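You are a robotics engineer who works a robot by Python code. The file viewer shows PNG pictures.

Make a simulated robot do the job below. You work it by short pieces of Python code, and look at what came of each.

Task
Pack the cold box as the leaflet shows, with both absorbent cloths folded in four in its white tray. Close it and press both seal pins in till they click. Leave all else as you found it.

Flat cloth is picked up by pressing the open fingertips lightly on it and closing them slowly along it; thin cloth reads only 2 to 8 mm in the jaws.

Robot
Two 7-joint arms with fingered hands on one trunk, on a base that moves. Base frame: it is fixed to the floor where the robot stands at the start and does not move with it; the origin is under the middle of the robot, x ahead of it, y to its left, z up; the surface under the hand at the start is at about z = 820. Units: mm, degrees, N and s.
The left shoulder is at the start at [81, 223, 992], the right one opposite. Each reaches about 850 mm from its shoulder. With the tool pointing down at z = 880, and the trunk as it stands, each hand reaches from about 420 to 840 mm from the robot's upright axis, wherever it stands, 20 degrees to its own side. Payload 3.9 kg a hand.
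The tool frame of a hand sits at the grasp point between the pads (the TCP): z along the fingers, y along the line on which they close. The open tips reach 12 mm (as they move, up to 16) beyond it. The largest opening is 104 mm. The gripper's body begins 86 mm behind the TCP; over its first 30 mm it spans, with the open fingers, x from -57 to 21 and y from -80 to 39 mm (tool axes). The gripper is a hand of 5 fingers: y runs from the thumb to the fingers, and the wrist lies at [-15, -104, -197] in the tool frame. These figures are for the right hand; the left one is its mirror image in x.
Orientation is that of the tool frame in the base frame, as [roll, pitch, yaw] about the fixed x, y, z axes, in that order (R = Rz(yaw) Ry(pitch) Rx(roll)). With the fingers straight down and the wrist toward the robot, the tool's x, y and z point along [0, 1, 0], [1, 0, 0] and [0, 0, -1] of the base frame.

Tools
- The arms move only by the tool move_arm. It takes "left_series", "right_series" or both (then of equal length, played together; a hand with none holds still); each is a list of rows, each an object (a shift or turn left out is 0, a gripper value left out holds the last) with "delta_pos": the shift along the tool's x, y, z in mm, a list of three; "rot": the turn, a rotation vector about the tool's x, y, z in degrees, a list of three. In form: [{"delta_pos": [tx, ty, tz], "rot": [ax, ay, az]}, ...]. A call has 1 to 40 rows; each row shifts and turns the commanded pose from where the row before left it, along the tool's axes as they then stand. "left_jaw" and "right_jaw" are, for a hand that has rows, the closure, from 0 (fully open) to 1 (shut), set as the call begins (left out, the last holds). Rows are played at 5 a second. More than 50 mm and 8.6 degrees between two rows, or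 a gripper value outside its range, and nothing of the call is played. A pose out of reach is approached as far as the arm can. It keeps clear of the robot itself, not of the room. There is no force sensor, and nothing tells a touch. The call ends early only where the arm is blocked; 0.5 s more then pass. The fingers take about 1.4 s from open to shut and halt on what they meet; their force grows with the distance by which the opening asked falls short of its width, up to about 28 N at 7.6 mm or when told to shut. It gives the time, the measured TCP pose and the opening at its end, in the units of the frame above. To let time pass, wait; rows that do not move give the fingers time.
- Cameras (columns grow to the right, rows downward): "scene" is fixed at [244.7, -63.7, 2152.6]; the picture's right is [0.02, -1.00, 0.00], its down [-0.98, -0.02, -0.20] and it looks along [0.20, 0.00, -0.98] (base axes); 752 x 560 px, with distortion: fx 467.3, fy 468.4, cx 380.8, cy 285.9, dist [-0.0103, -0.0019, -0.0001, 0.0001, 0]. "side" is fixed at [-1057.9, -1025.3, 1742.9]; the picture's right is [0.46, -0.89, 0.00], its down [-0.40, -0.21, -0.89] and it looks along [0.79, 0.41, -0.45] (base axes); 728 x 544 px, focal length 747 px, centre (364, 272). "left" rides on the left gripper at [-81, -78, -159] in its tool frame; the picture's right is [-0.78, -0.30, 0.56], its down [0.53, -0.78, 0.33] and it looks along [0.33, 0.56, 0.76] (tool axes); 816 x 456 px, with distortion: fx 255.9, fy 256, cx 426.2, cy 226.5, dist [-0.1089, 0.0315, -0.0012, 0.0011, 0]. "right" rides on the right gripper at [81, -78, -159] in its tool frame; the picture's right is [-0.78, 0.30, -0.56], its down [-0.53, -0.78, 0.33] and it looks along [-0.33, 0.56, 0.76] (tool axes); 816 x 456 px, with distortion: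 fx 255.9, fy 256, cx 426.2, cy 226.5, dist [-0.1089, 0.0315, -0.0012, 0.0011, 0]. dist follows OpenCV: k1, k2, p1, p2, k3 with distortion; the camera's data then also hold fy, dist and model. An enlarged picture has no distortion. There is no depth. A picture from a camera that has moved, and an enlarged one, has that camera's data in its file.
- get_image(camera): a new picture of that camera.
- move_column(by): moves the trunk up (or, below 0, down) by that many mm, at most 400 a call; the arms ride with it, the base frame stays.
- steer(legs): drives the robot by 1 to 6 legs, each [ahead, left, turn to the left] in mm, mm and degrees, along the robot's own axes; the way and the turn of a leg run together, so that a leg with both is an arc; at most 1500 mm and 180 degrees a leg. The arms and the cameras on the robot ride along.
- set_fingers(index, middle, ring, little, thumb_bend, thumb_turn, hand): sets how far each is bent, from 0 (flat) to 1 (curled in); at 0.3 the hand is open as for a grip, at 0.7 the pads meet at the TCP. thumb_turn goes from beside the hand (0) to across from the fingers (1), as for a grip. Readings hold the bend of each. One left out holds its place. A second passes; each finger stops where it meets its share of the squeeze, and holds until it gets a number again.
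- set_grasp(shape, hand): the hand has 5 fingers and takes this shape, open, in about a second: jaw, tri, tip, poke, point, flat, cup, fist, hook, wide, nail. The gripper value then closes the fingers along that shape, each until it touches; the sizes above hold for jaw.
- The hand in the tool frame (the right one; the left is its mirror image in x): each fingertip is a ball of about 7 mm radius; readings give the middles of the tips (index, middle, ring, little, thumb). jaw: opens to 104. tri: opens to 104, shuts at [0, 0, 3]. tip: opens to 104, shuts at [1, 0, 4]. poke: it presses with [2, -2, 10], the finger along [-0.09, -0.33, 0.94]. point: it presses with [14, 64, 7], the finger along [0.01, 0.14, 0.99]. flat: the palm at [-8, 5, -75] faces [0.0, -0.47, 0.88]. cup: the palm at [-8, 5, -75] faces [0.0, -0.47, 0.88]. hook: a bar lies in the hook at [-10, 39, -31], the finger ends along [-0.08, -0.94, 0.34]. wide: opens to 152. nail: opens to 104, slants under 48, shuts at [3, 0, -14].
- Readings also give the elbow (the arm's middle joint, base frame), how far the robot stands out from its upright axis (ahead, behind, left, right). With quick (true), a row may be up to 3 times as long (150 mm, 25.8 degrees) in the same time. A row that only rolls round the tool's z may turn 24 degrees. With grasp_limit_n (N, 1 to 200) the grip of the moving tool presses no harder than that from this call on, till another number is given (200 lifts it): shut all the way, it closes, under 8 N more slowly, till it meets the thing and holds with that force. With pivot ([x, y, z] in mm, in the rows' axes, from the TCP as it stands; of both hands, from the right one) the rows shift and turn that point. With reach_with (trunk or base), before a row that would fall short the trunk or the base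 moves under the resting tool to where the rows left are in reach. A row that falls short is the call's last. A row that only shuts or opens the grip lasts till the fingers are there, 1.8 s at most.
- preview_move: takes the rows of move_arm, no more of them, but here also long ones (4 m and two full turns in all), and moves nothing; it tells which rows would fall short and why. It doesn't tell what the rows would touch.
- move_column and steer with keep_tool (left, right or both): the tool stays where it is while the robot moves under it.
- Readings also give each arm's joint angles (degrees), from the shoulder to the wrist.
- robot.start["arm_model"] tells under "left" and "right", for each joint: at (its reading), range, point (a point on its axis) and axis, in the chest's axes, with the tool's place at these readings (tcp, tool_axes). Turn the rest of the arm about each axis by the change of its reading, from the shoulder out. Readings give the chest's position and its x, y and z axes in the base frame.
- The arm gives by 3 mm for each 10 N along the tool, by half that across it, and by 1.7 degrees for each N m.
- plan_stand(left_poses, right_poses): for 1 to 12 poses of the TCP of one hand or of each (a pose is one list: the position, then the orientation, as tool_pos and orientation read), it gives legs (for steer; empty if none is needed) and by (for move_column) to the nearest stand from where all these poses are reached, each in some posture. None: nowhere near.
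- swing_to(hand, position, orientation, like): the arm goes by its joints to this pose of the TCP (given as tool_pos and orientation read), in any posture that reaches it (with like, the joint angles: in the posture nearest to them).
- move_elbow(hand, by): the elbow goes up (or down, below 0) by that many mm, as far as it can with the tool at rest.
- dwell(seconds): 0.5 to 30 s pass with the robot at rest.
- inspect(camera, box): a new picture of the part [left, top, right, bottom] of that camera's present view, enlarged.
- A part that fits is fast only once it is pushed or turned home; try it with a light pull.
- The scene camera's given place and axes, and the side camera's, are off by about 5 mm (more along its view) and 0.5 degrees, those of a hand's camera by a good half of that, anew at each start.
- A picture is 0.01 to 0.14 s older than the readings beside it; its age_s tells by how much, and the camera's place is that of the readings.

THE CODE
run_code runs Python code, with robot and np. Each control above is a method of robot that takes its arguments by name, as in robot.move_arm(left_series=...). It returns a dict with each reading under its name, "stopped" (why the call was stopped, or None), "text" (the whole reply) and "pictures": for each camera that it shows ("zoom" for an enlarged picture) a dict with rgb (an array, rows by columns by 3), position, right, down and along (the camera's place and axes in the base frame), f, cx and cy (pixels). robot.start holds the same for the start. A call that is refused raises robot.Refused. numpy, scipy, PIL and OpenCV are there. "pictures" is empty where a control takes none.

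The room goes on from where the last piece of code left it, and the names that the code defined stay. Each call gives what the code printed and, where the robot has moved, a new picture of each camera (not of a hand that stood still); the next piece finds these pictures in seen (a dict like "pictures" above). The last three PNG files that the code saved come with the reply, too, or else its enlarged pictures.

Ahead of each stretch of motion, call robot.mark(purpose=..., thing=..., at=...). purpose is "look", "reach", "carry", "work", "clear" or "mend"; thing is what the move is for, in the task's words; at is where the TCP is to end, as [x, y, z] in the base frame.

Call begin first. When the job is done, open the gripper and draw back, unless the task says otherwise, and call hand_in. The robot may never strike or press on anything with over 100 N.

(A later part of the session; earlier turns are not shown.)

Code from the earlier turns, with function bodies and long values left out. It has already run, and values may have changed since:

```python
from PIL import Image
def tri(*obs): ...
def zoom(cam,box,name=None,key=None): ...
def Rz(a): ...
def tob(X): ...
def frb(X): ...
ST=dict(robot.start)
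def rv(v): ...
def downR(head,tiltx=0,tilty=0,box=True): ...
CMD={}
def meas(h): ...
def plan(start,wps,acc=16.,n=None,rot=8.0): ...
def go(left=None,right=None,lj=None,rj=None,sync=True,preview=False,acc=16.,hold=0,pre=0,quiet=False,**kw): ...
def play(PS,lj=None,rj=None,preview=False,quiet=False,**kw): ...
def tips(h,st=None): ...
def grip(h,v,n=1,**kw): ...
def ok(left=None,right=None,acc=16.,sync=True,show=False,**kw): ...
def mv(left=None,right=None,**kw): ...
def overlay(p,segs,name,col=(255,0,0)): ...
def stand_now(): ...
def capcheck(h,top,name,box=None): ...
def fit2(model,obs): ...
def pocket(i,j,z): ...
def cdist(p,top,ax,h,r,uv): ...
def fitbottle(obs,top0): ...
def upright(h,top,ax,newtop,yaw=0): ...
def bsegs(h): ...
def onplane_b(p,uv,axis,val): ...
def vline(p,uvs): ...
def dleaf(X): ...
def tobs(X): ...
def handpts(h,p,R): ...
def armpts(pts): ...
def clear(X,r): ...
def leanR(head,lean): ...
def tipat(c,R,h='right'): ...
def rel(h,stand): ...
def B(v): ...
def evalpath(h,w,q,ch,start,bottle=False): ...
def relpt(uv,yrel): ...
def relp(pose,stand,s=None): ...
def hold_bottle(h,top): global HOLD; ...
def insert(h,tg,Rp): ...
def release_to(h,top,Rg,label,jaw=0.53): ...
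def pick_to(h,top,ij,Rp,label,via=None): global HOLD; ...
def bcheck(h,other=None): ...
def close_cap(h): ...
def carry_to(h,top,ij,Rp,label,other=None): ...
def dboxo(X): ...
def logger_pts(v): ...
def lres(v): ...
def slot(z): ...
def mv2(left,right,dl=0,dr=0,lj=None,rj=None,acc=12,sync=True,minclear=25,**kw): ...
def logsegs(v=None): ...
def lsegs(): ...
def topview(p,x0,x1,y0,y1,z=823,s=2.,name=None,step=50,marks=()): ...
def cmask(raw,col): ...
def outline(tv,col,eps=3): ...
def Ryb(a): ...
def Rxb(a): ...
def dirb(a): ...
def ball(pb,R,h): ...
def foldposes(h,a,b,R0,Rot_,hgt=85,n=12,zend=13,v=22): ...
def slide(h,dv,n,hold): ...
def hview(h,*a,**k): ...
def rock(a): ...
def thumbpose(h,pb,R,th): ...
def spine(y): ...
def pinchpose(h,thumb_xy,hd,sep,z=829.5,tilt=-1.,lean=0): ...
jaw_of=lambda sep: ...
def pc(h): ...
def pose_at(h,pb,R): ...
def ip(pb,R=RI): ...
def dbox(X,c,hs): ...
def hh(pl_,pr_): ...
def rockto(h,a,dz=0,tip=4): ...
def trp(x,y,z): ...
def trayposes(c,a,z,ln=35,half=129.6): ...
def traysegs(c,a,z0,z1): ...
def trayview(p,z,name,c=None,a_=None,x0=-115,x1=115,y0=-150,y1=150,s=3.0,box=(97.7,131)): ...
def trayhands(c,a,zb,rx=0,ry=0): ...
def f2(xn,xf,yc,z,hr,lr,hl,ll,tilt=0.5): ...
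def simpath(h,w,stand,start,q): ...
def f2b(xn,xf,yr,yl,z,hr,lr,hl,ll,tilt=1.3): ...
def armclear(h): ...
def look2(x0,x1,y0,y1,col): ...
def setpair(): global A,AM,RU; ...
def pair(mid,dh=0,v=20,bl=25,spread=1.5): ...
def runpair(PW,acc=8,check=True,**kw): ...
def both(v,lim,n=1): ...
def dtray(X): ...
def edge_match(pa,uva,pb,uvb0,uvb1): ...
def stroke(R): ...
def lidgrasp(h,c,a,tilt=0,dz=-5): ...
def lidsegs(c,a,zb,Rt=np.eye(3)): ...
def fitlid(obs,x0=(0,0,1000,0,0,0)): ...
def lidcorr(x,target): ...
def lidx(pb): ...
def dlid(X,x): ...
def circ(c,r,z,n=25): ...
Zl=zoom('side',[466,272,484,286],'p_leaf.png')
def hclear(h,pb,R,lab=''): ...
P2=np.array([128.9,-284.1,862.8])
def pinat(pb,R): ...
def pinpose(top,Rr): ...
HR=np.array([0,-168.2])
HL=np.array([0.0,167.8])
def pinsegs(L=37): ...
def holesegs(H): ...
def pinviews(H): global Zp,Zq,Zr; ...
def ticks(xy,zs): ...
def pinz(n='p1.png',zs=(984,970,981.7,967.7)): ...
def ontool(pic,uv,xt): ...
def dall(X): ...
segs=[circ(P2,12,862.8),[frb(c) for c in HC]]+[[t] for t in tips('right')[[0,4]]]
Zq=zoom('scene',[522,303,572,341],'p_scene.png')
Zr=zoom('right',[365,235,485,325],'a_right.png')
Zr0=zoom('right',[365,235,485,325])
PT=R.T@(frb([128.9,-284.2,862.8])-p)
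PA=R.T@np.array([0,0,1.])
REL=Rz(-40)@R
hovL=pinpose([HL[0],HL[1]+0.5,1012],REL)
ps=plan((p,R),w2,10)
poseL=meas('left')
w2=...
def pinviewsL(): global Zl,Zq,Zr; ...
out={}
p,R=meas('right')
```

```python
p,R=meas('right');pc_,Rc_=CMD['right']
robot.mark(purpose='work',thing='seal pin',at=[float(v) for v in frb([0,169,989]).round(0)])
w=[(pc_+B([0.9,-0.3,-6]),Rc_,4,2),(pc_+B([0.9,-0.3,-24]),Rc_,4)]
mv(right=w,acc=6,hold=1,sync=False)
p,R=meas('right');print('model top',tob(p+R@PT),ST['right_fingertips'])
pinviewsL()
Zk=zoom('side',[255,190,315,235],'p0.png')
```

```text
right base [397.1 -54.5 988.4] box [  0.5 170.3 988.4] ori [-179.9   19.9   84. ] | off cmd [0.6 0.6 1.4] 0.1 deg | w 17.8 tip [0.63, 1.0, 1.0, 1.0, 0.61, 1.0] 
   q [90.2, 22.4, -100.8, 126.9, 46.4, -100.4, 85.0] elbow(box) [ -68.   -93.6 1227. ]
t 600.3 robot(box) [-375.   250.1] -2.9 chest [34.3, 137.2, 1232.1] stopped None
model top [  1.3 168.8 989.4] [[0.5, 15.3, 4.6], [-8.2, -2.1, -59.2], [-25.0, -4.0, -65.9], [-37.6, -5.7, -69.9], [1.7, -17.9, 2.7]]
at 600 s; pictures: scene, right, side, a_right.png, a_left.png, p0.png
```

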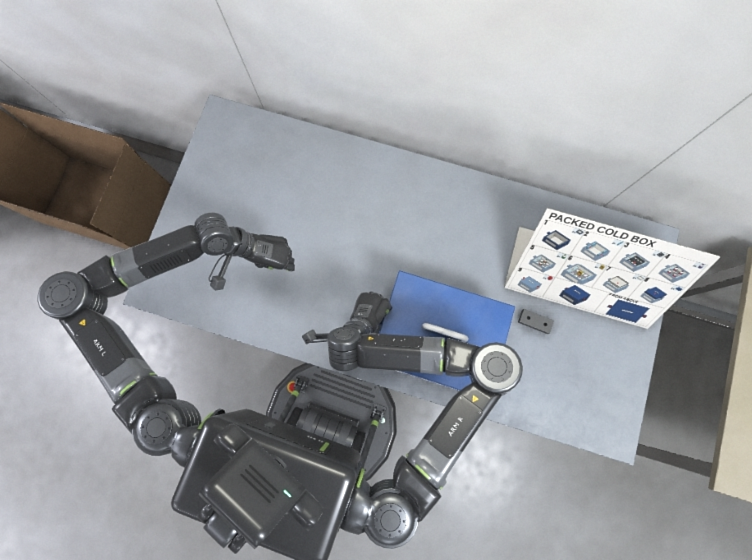

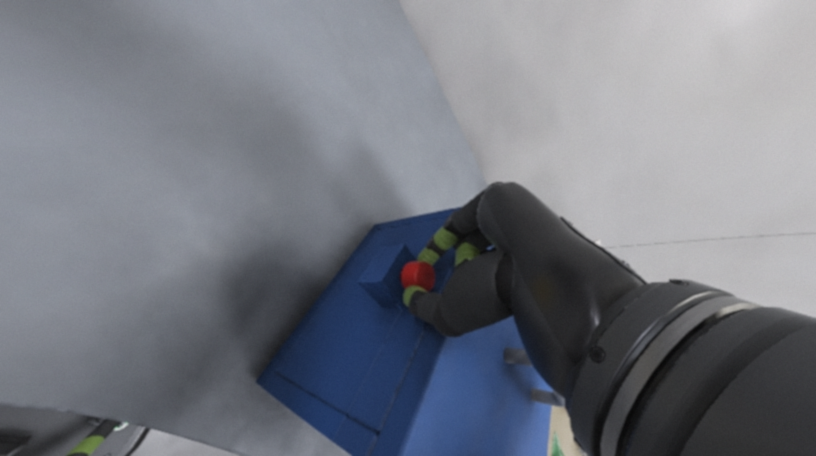

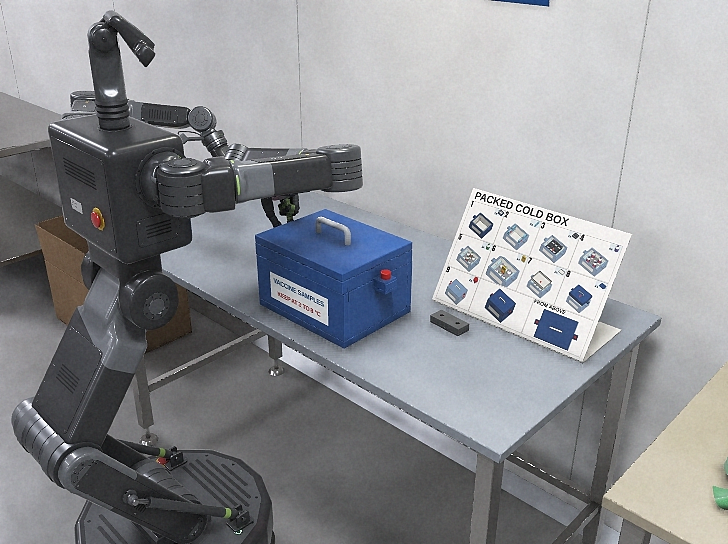

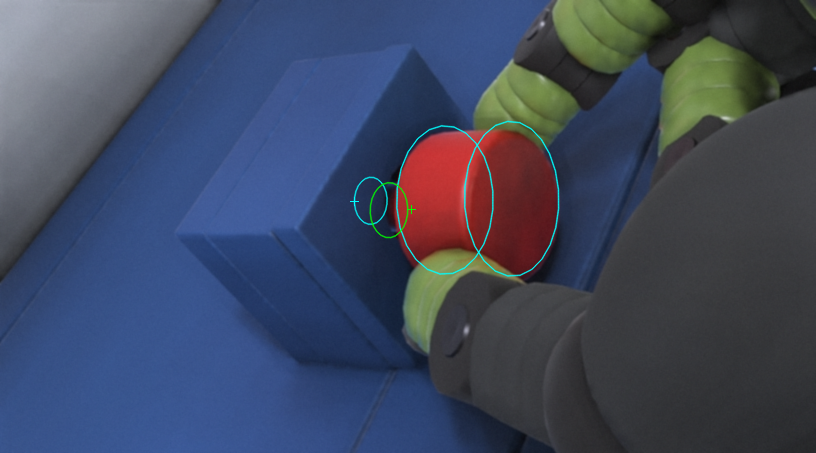

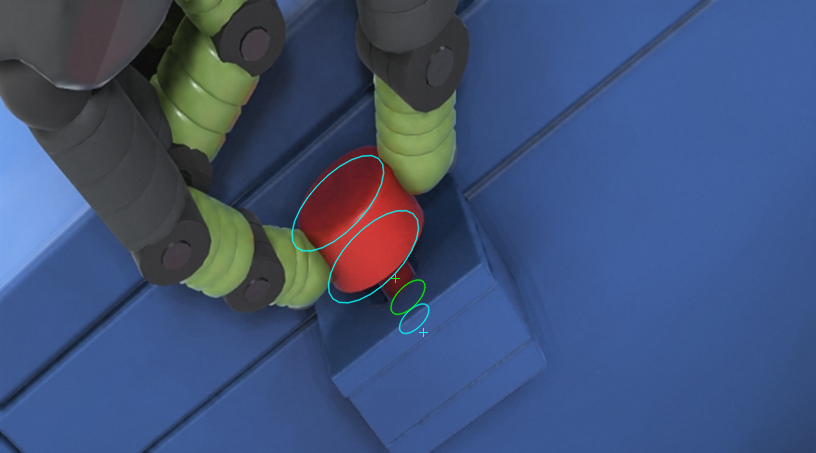

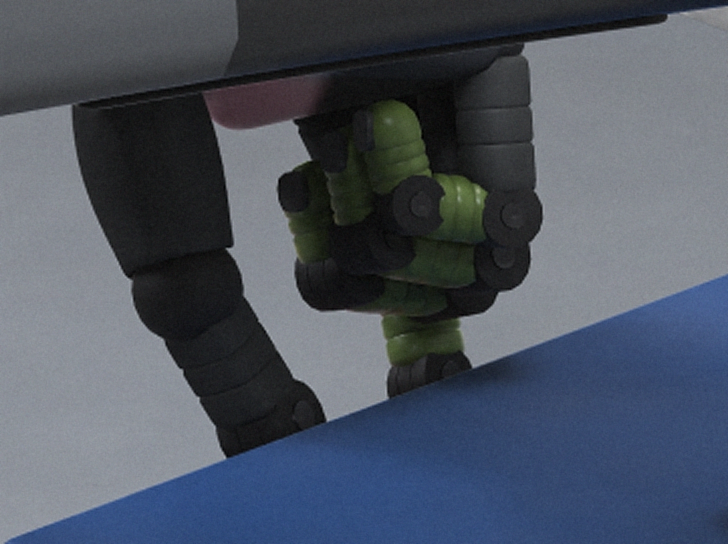

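```python
pk,Rk=meas('right')
for nm,uv,xs in[('littlePIP',(513,215),(-42,-45,-48)),('littleDIP',(421,205),(-42,-45,-48)),('ringPIP',(504,257),(-28,-31,-34)),('ringlow',(500,290),(-28,-31,-34)),('midlow',(465,315),(-12,-15,-18))]:
    print(nm,[(ontool(Zk,uv,x).round(1).tolist(),tob(pk+Rk@ontool(Zk,uv,x)).round(1).tolist()) for x in xs])
print('edge',onplane_b(Zk,(505,358),1,149.4))
```

```text
littlePIP [([-42.0, 16.7, -44.4], [21.3, 149.3, 1044.5]), ([-45.0, 13.5, -45.1], [18.6, 146.1, 1046.1]), ([-48.0, 10.3, -45.8], [15.9, 143.0, 1047.8])]
littleDIP [([-42.0, -8.7, -55.0], [-4.3, 148.3, 1054.4]), ([-45.0, -11.8, -55.6], [-7.0, 145.2, 1056.0]), ([-48.0, -15.0, -56.3], [-9.6, 142.1, 1057.7])]
ringPIP [([-28.0, 25.3, -34.2], [28.0, 160.3, 1030.0]), ([-31.0, 22.0, -34.9], [25.3, 157.1, 1031.7]), ([-34.0, 18.8, -35.6], [22.6, 154.0, 1033.4])]
ringlow [([-28.0, 21.0, -28.3], [24.1, 157.5, 1024.5]), ([-31.0, 17.8, -29.0], [21.4, 154.4, 1026.2]), ([-34.0, 14.6, -29.7], [18.7, 151.3, 1027.9])]
midlow [([-12.0, 25.5, -23.2], [26.2, 171.4, 1014.2]), ([-15.0, 22.3, -23.9], [23.6, 168.3, 1015.9]), ([-18.0, 19.1, -24.6], [20.9, 165.2, 1017.6])]
edge [  17.6  149.4 1013.5]
at 600 s; pictures: none, as the robot has not moved
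```

```python
pc_,Rc_=CMD['right']
r=go(right=[(pc_+B([0,0,-7]),Rc_,2.5)],sync=False,acc=6,hold=1,rj=1.0,grasp_limit_n=20)
p,R=meas('right');print('model top',tob(p+R@PT),ST['right_fingertips'])
Zl0=zoom('left',[400,40,470,94],'p0.png')
```

```text
right base [397.2 -54.4 984.5] box [  0.6 170.4 984.5] ori [179.9  19.8  84. ] | off cmd [0.7 0.7 4.5] 0.3 deg | w 17.4 tip [0.64, 1.0, 1.0, 1.0, 0.62, 1.0] 
   q [89.7, 22.4, -101.2, 126.8, 45.5, -100.2, 85.1] elbow(box) [ -68.   -93.6 1224. ]
t 601.3 robot(box) [-375.   250.1] -2.9 chest [33.7, 137.5, 1232.2] stopped None
model top [  1.4 168.9 985.5] [[1.8, 15.5, 3.4], [-8.2, -2.1, -59.2], [-25.0, -4.0, -65.9], [-37.6, -5.7, -69.9], [0.0, -18.9, 1.7]]
at 601 s; pictures: scene, right, side, p0.png
```

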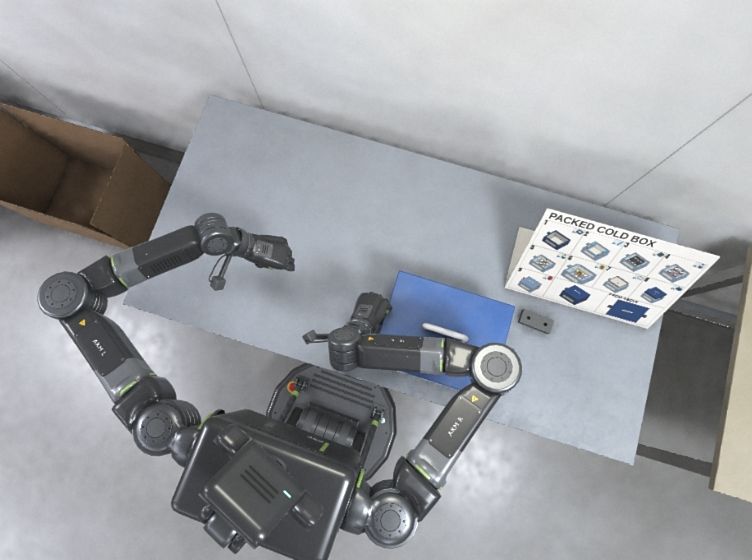

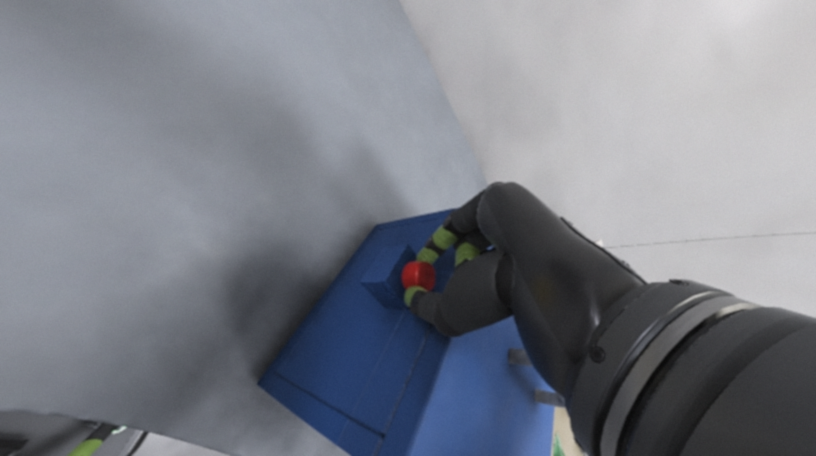

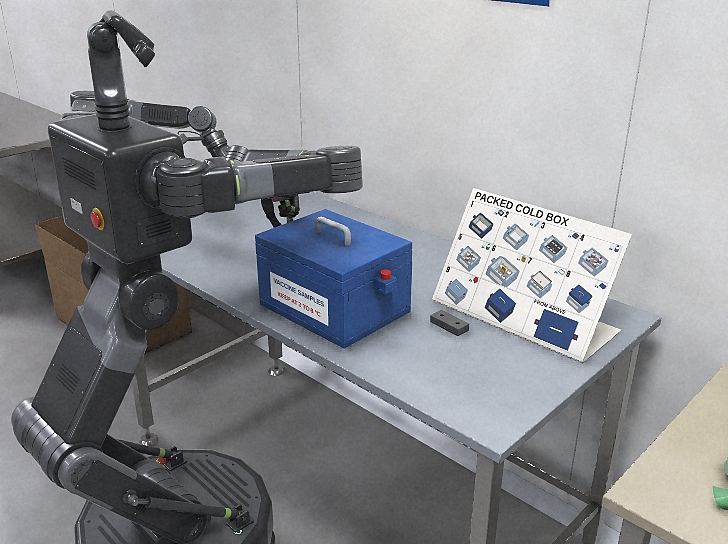

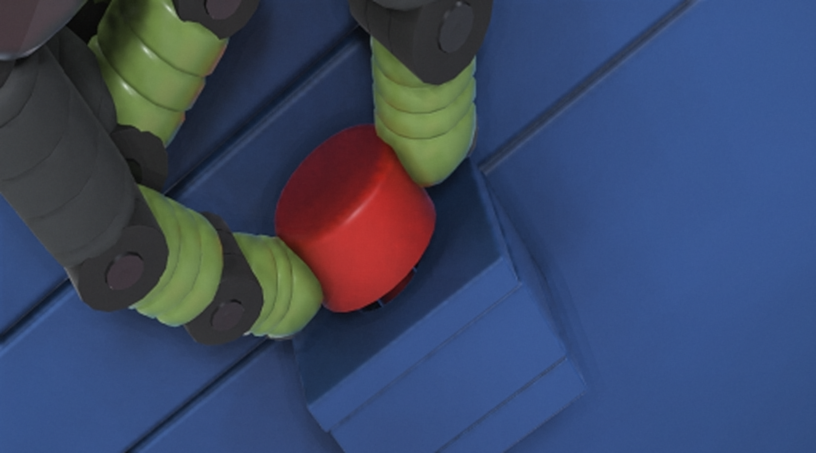

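```python
pc_,Rc_=CMD['right'];RE2=downR(10,0,-17)
off=np.array([-0.6,-0.6,0])
r=go(right=[(pc_+B([0,0,4]),Rc_,4,1),(pc_+B([0,0,12]),Rc_,8,3),(pinat(np.array([0.5,168.6,1001])+off,RE2),RE2,8)],sync=False,acc=10,pre=1,rj=jaw_of(46))
r=go(right=[(pinat(np.array([1.5,168.8,998.5])+off,RE2),RE2,2)],sync=False,acc=10,pre=3,rj=1.0,grasp_limit_n=12)
print(ST['right_fingertips'],tobs(tips('right'))[[0,4]].round(1))
Zl0=zoom('left',[400,40,470,94],'p0.png');Zr=zoom('right',[345,235,465,325],'a_right0.png')
```

```text
right base [ 396.1  -55.7 1004.3] box [  -0.1  168.9 1004.3] ori [-179.8   17.1   84.1] | off cmd [ 0.1 -0.2  0. ] 0.3 deg | w 33.0 tip [0.57, 0.93, 0.95, 0.96, 0.57, 1.0] 
   q [92.3, 24.8, -98.4, 128.5, 49.5, -98.6, 84.7] elbow(box) [ -72.9 -105.5 1237. ]
t 603.9 robot(box) [-375.   250.1] -2.9 chest [34.5, 137.0, 1229.8] stopped None
right base [ 397.3  -55.2 1002.3] box [   0.9  169.7 1002.3] ori [-179.8   17.1   84.1] | off cmd [0.3 0.4 0.5] 0.3 deg | w 0.0 tip [0.69, 0.98, 0.99, 1.0, 0.7, 1.0] 
   q [92.1, 24.7, -98.6, 128.2, 49.1, -98.5, 84.7] elbow(box) [ -71.9 -105.2 1235. ]
t 606.6 robot(box) [-375.   250.1] -2.9 chest [34.5, 137.0, 1229.8] stopped None
[[2.6, 4.2, 3.3], [-7.9, -2.5, -54.0], [-25.1, -6.0, -61.5], [-37.3, -6.7, -67.3], [-0.7, -7.3, 2.7]] [[  4.7 171.9 998.4]
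 [ -6.1 166.9 999.9]]
at 607 s; pictures: scene, right, side, p0.png, a_right0.png
```

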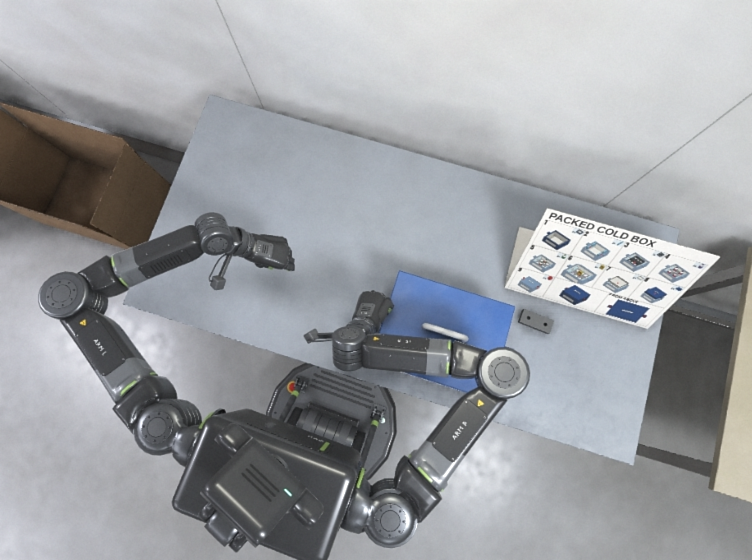

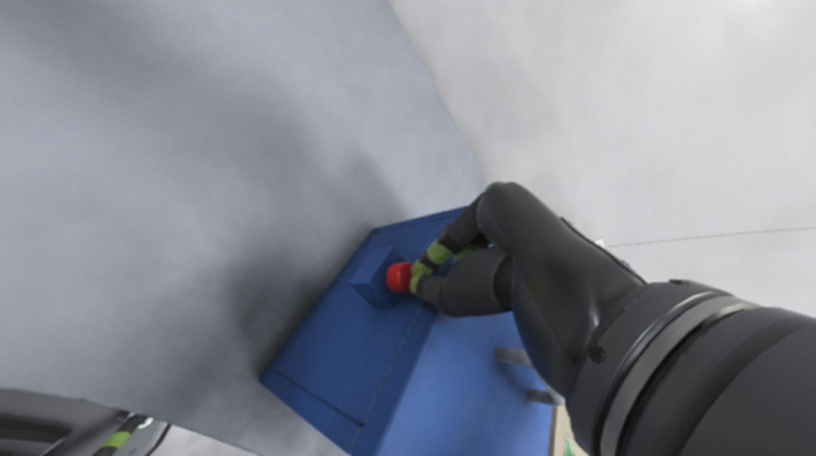

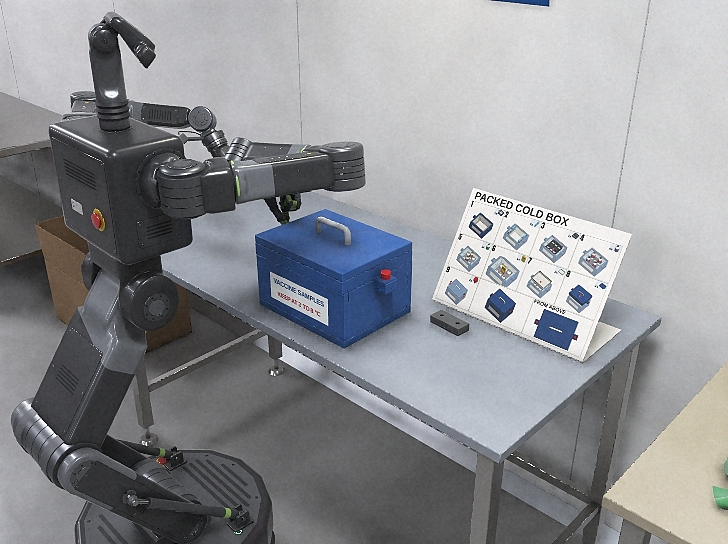

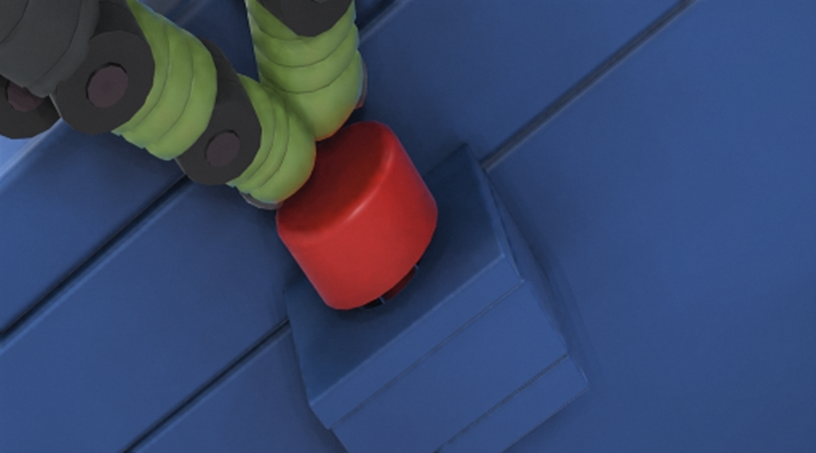

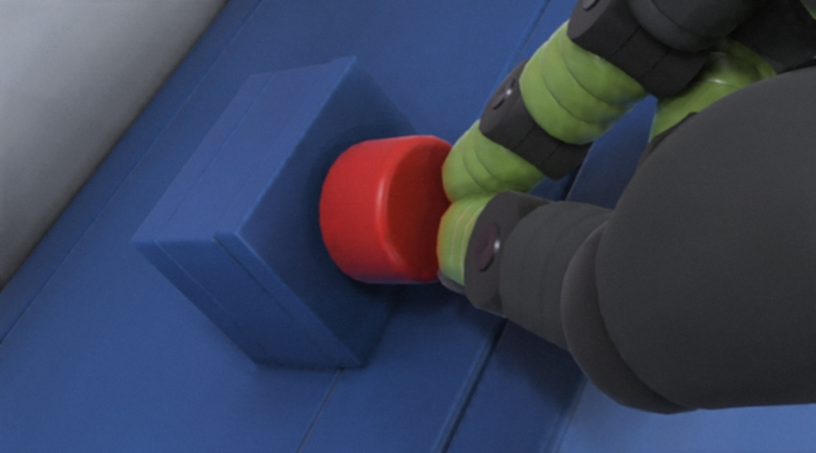

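```python
pc_,Rc_=CMD['right']
r=go(right=[(pc_+B([0,0,-20]),Rc_,2.5)],sync=False,acc=6,hold=1)
print(ST['right_fingertips'],tobs(tips('right'))[[0,4]].round(1))
Zl0=zoom('left',[400,40,470,94],'p0.png');Zr=zoom('right',[345,235,465,325],'a_right0.png')
```

```text
right base [399.1 -55.6 994.5] box [  2.7 169.8 994.5] ori [179.   17.2  83.5] | off cmd [ 2.1  0.  12.7] 1.0 deg | w 0.0 tip [0.7, 0.96, 0.98, 0.99, 0.7, 1.0] 
   q [90.8, 24.4, -99.6, 127.8, 46.3, -98.5, 85.3] elbow(box) [ -71.2 -103.9 1228. ]
t 609.2 robot(box) [-375.   250.1] -2.9 chest [32.2, 137.0, 1229.8] stopped None
[[1.9, 2.1, 2.8], [-9.0, -3.2, -51.7], [-25.2, -5.7, -59.5], [-37.5, -7.4, -65.7], [-3.8, -5.7, 2.2]] [[  4.7 171.1 991.3]
 [ -2.1 164.6 993.4]]
at 609 s; pictures: scene, right, side, p0.png, a_right0.png
```

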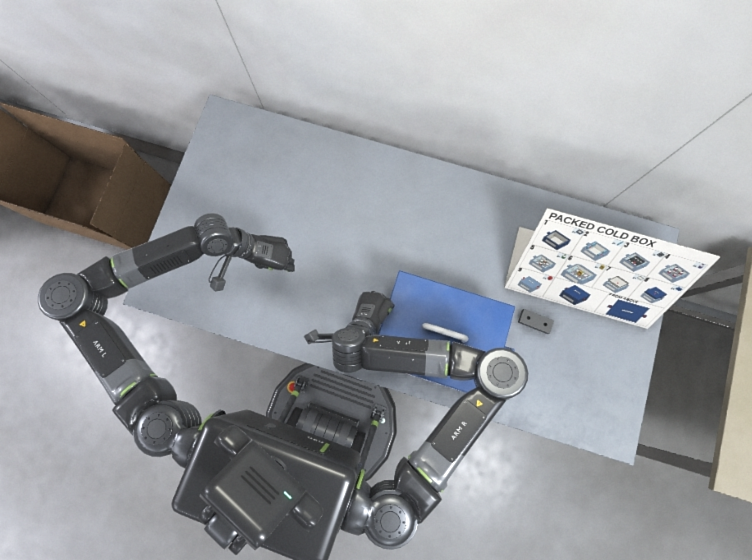

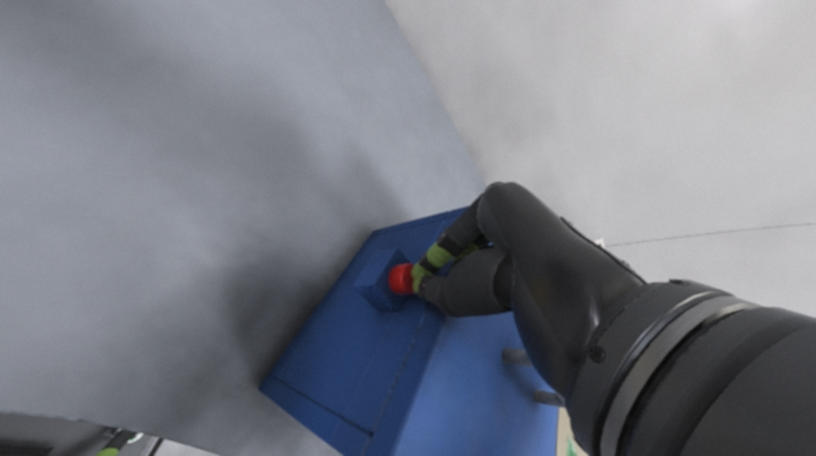

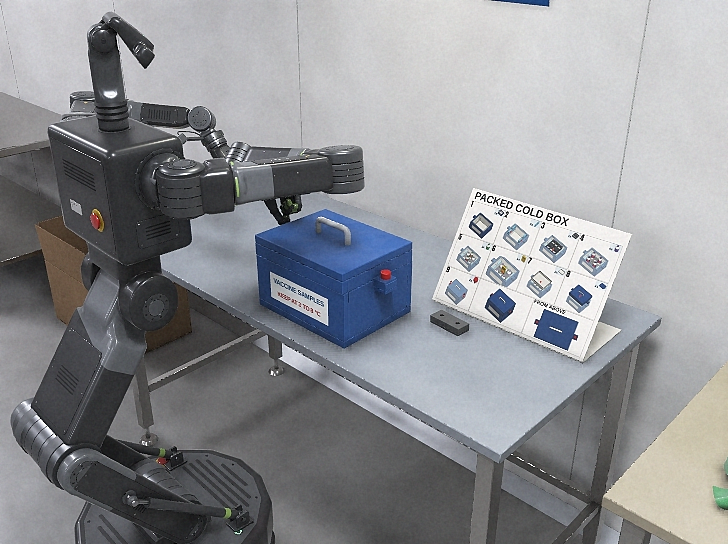

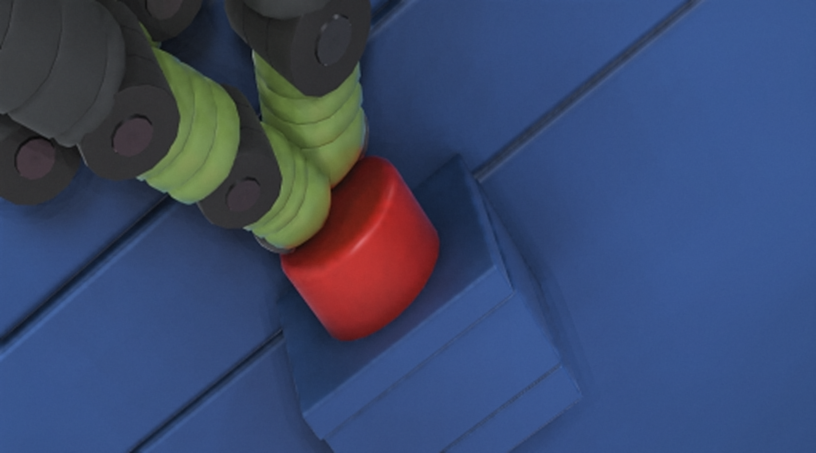

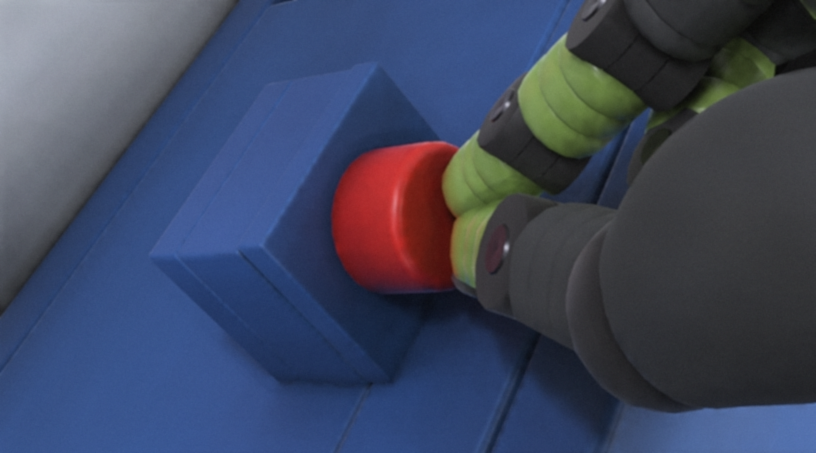

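```python
Xe=[]
for nm,a,b in[('earNL',(264,247),(502,262)),('earFL',(376,62),(304,413))]:
    X,e=tri((Zr,a),(Zl0,b));print(nm,tob(X).round(1),e.round(1))
sg=lambda c,z:[circ(c,12,z),circ(c,12,z+14),([frb([-19,187.5,z-0.3]),frb([21,187.5,z-0.3])],(255,255,0))]
overlay(Zl0,sg((0,168.6),969.2),'p0.png',(0,255,255));overlay(Zr,sg((0,168.6),969.2),'p1.png',(0,255,255))
```

```text
earNL [-19.9 186.8 969.4] [0.8 0.8]
earFL [ 19.6 187.  969.4] [0.1 0.1]
at 609 s; pictures: p0.png, p1.png
```

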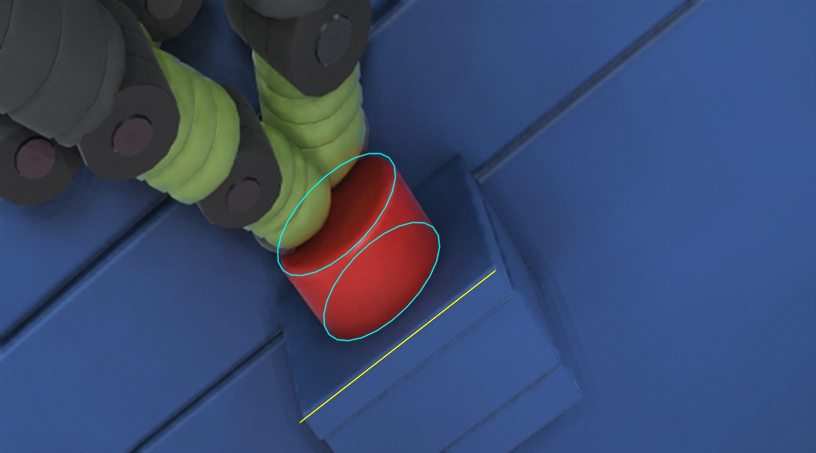

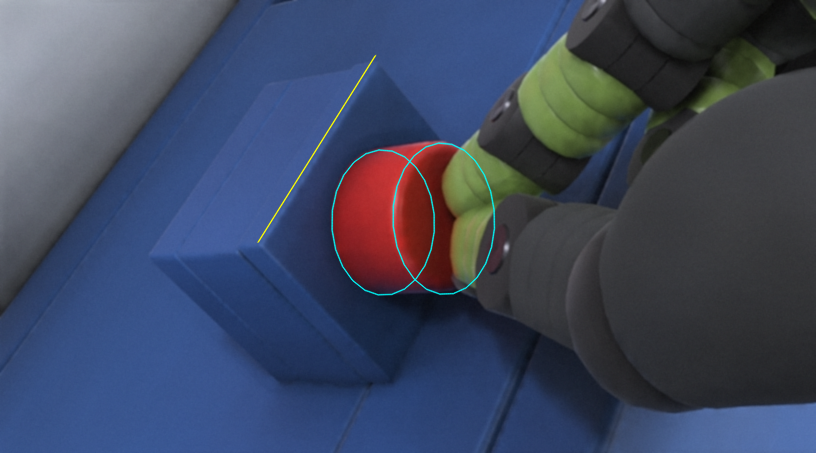

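```python
RE3=downR(10,0,-19)
r=go(right=[(pinat([0.6,168.3,995],RE2),RE2,8)],sync=False,acc=10,quiet=True)
r=go(right=[(pinat([0.3,168.1,979.3],RE3),RE3,6)],sync=False,acc=8,pre=3,rj=jaw_of(47))
Zl0=zoom('left',[400,40,470,94],'p0.png')
r=grip('right',1.0,1,grasp_limit_n=14)
pc_,Rc_=CMD['right'];p,R=meas('right');o0=p-pc_;print('off',o0.round(1))
r=go(right=[(pc_+B([0,0,2.6]),Rc_,1.3)],sync=False,acc=6,hold=1)
Zl1=zoom('left',[400,40,470,94],'p1.png')
for z,n in((Zl0,'p0.png'),(Zl1,'p1.png')):overlay(z,sg((0,168.6),969.2),n,(0,255,255))
```

```text
right base [396.9 -54.7 982.6] box [  0.4 170.  982.6] ori [-179.8   19.    84.1] | off cmd [0.5 0.7 0.1] 0.3 deg | w 31.5 tip [0.57, 0.93, 0.95, 0.96, 0.59, 1.0] 
   q [89.8, 23.0, -100.8, 127.1, 45.8, -99.6, 85.2] elbow(box) [ -69.1  -97.1 1222. ]
t 613.0 robot(box) [-375.   250.1] -2.9 chest [34.6, 137.1, 1229.8] stopped None
right w 17.6 [0.62, 0.96, 0.98, 0.99, 0.64, 1.0] [[-0.4, 16.0, 4.1], [-8.6, -3.2, -51.9], [-24.3, -6.8, -59.6], [-34.9, -8.7, -66.0], [0.3, -17.4, 2.5]] pos [396.7, -54.8, 982.5] None t 614.3
off [ 0.3  0.6 -0. ]
right base [396.7 -55.3 983.3] box [  0.3 169.4 983.3] ori [-179.8   19.    84.1] | off cmd [ 0.3  0.1 -1.8] 0.3 deg | w 17.2 tip [0.62, 1.0, 1.0, 1.0, 0.64, 1.0] 
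   q [89.8, 23.2, -100.7, 127.3, 45.9, -99.6, 85.1] elbow(box) [ -69.1  -97.1 1222. ]
t 615.3 robot(box) [-375.   250.1] -2.9 chest [34.9, 136.8, 1229.8] stopped None
at 615 s; pictures: scene, right, side, p0.png, p1.png
```

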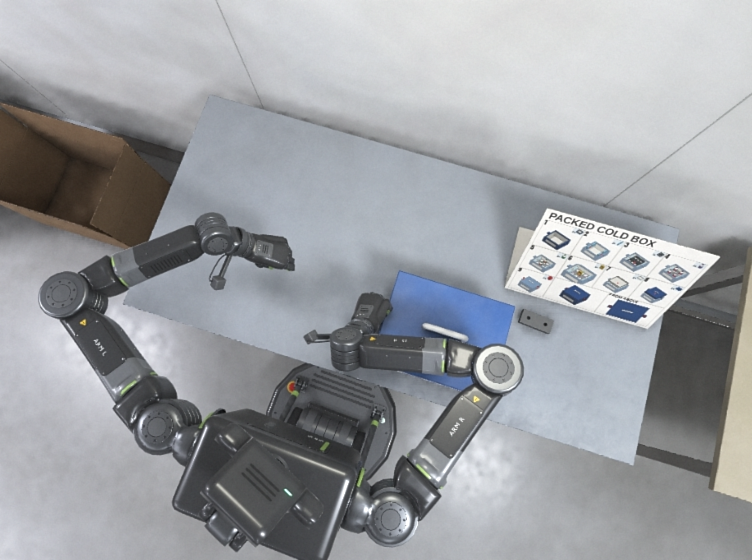

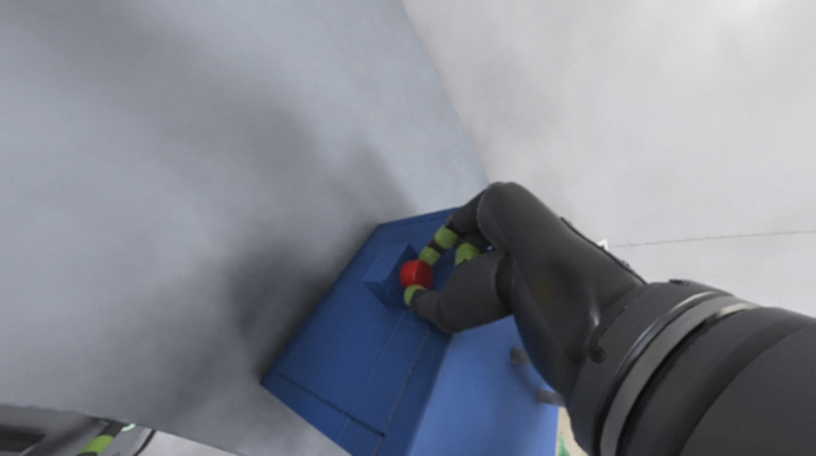

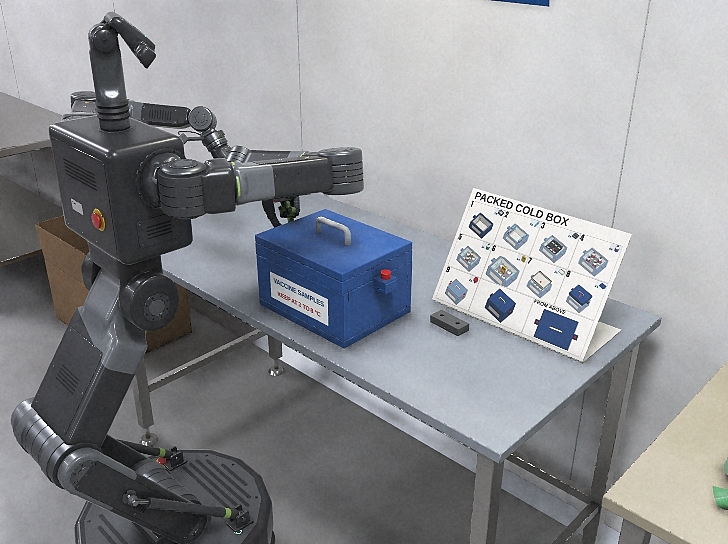

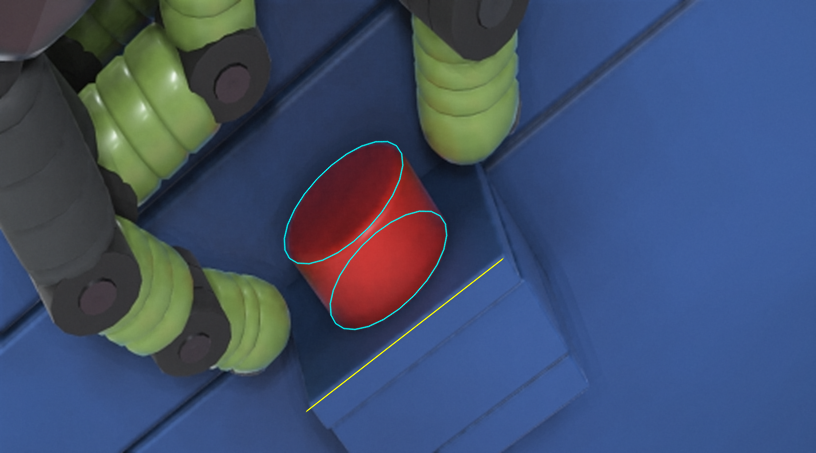

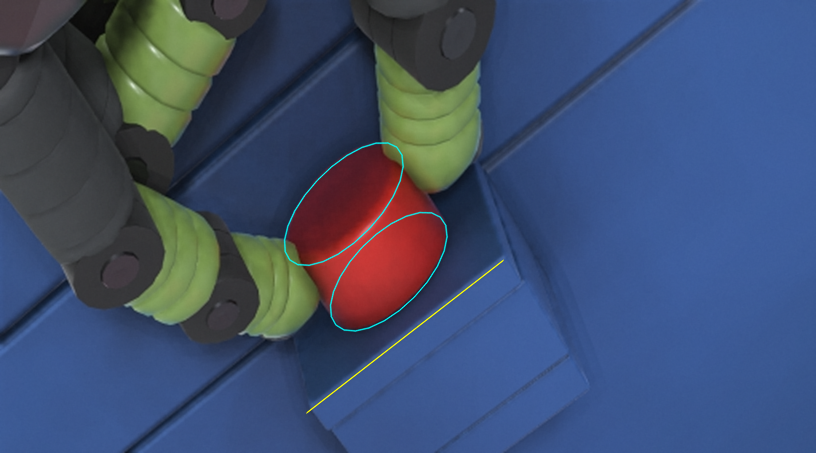

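```python
pc_,Rc_=CMD['right']
end=frb([-10,-300,1110]);REnd=downR(10,0,0)
robot.mark(purpose='clear',thing='seal pin',at=[float(v) for v in end.round(0)])
s0=(pc_+B([0,0,-2.4]),Rc_)
wa=[(pc_+B([0,1,28]),Rc_,12,10),(frb([8,172,1100]),downR(10,0,-5),30,35),(frb([25,120,1108]),downR(10,0,0),35)]
wall_=wa[:2]+[(frb([35,-40,1112]),downR(10,0,0),45,60),(end,REnd,45)]
simpath('right',wall_,stand_now(),s0,ST['right_joint angles']);assert ok(right=wall_,acc=12)
PS=[s0]*3+plan(s0,wall_,12)
k=next(i for i,a in enumerate(PS) if a[0][2]>1040);print(len(PS),k)
r=play(dict(right=PS[:k+1]),rj=jaw_of(50),quiet=True)
CMD['left']=meas('left');rest=plan(CMD['right'],wall_[1:],12)
r=play(dict(right=rest,left=[CMD['left']]*len(rest)),rj=0.0,lj=0.0)
Zs=zoom('scene',[350,250,560,415],'a_scene.png');Zd=zoom('side',[235,185,495,365],'a_side.png');Zl=zoom('left',[400,40,470,94],'p0.png')
```

```text
right n 19 hand-box 5 arm-box 119 err 0.1 margins [73. 46. 47. 14. 65. 15. 87.] end q [ 93.  95. -79.  95.  99. -68. -13.] elb [-402. -298. 1235.]
21 6
right base [ 256.7 -502.6 1110.6] box [  -9.9 -299.2 1110.6] ori [-180.     0.2   83.7] | off cmd [0.3 0.8 0.6] 0.3 deg | w 103.8 tip [0.3, 0.93, 0.95, 0.96, 0.33, 0.98] 
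   q [92.4, 96.0, -77.5, 96.3, 99.0, -68.0, -12.6] elbow(box) [-401.9 -299.5 1234. ]
left base [510.2 192.9 990.9] box [ 40.4 439.4 990.9] ori [-179.9   -0.1   -6. ] | off cmd [-0.5 -1.9  0.3] 0.1 deg | w 90.0 tip [0.31, 0.93, 0.95, 0.96, 0.36, 0.98] 
   q [86.3, 64.7, -92.4, 109.3, 109.4, -54.6, -41.0] elbow(box) [-181.7  753.1 1218. ]
t 621.6 robot(box) [-375.   250.1] -2.9 chest [32.5, 135.1, 1229.9] stopped None
at 623 s; pictures: scene, right, left, side, a_scene.png, a_side.png, p0.png
```

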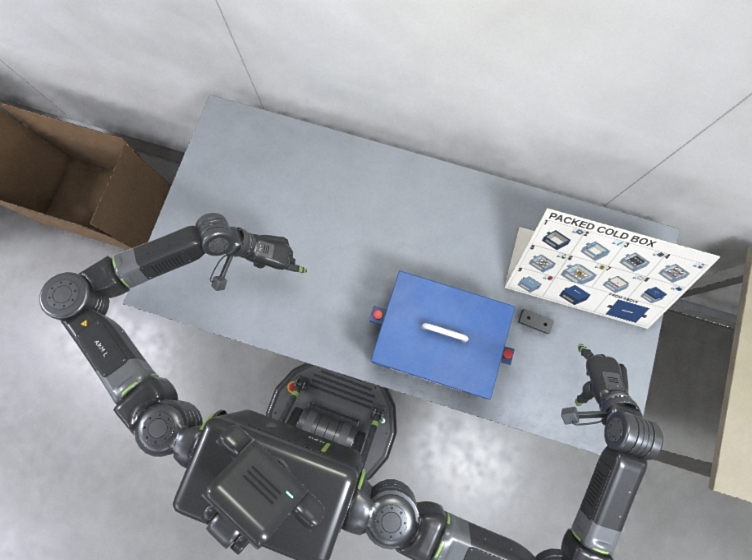

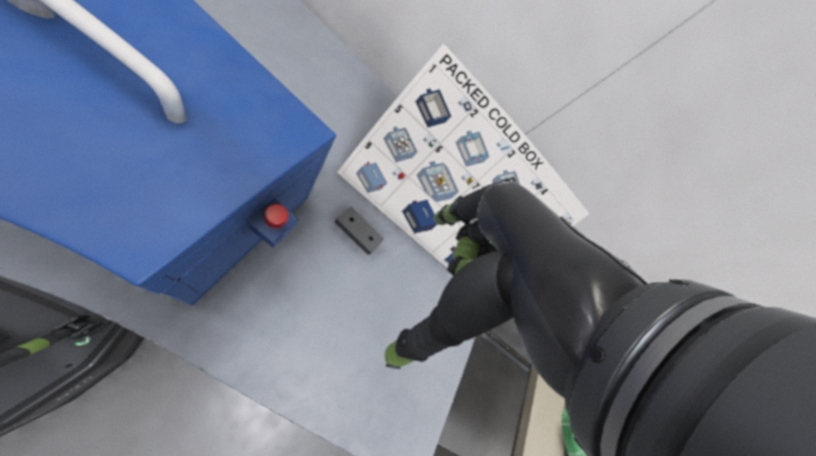

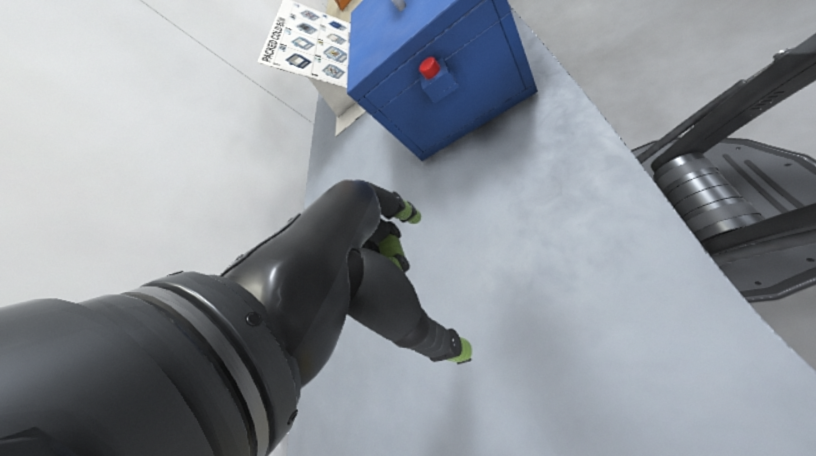

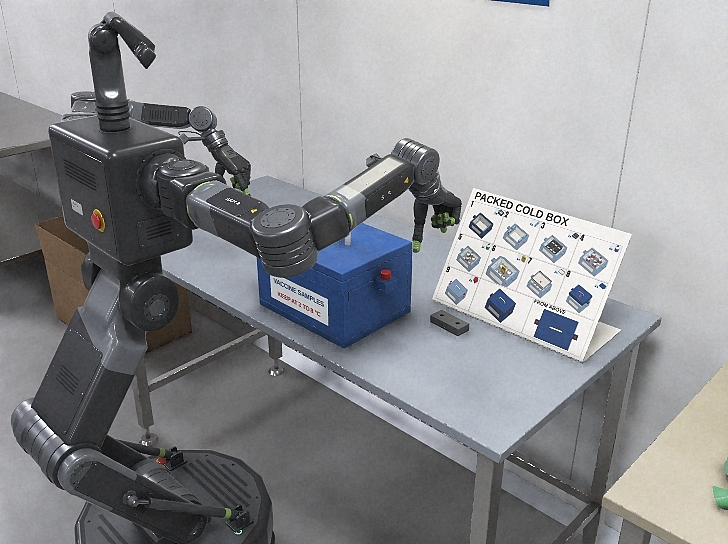

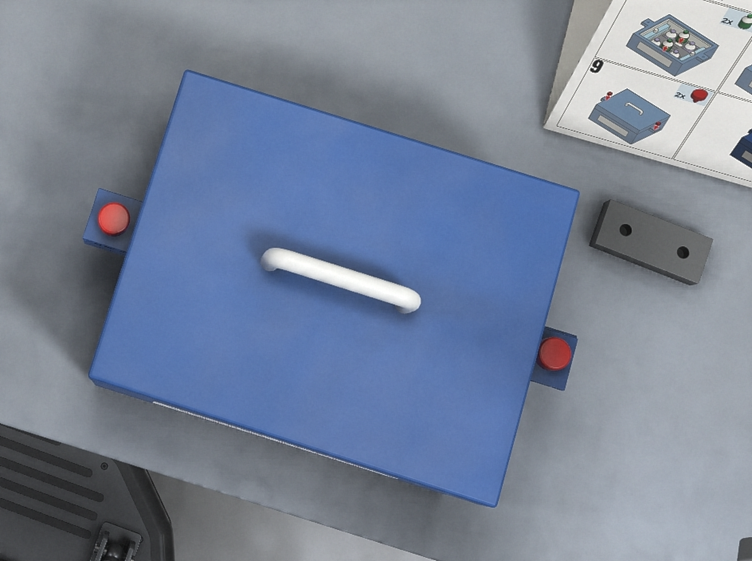

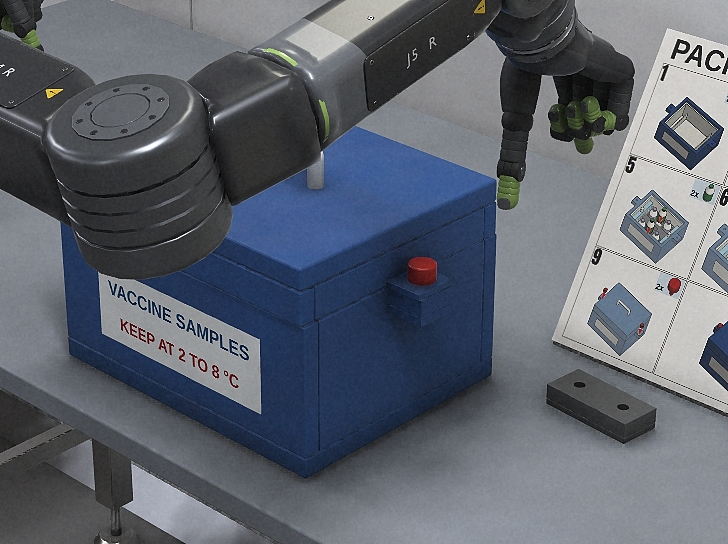

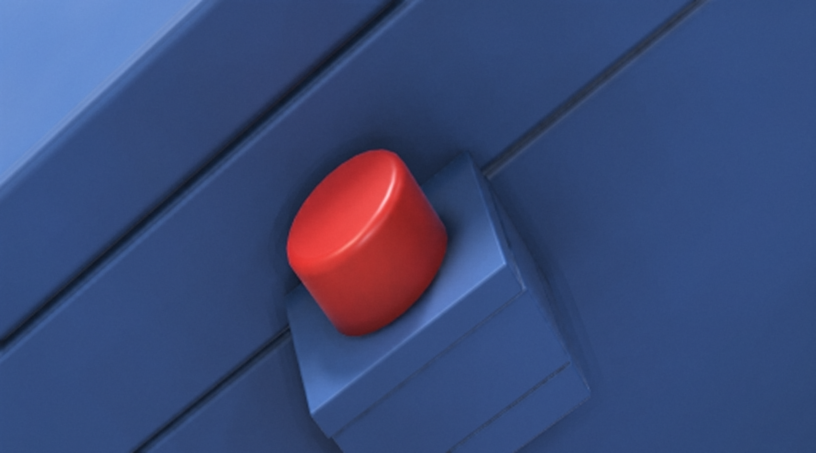

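```python
Zp1=zoom('side',[374,264,400,284]);overlay(Zp1,[circ(HR,12,982.8),circ(HR,12,968.8)],'p1.png',(0,255,255))
for c in('scene','side'):
    a=robot.start['pictures'][c]['rgb'];b=robot.get_image(camera=c)['pictures'][c]['rgb']
    Image.fromarray(np.hstack([a,b])).save('cmp_'+c+'.png')
```

```text
at 626 s; pictures: p1.png, cmp_scene.png, cmp_side.png
```

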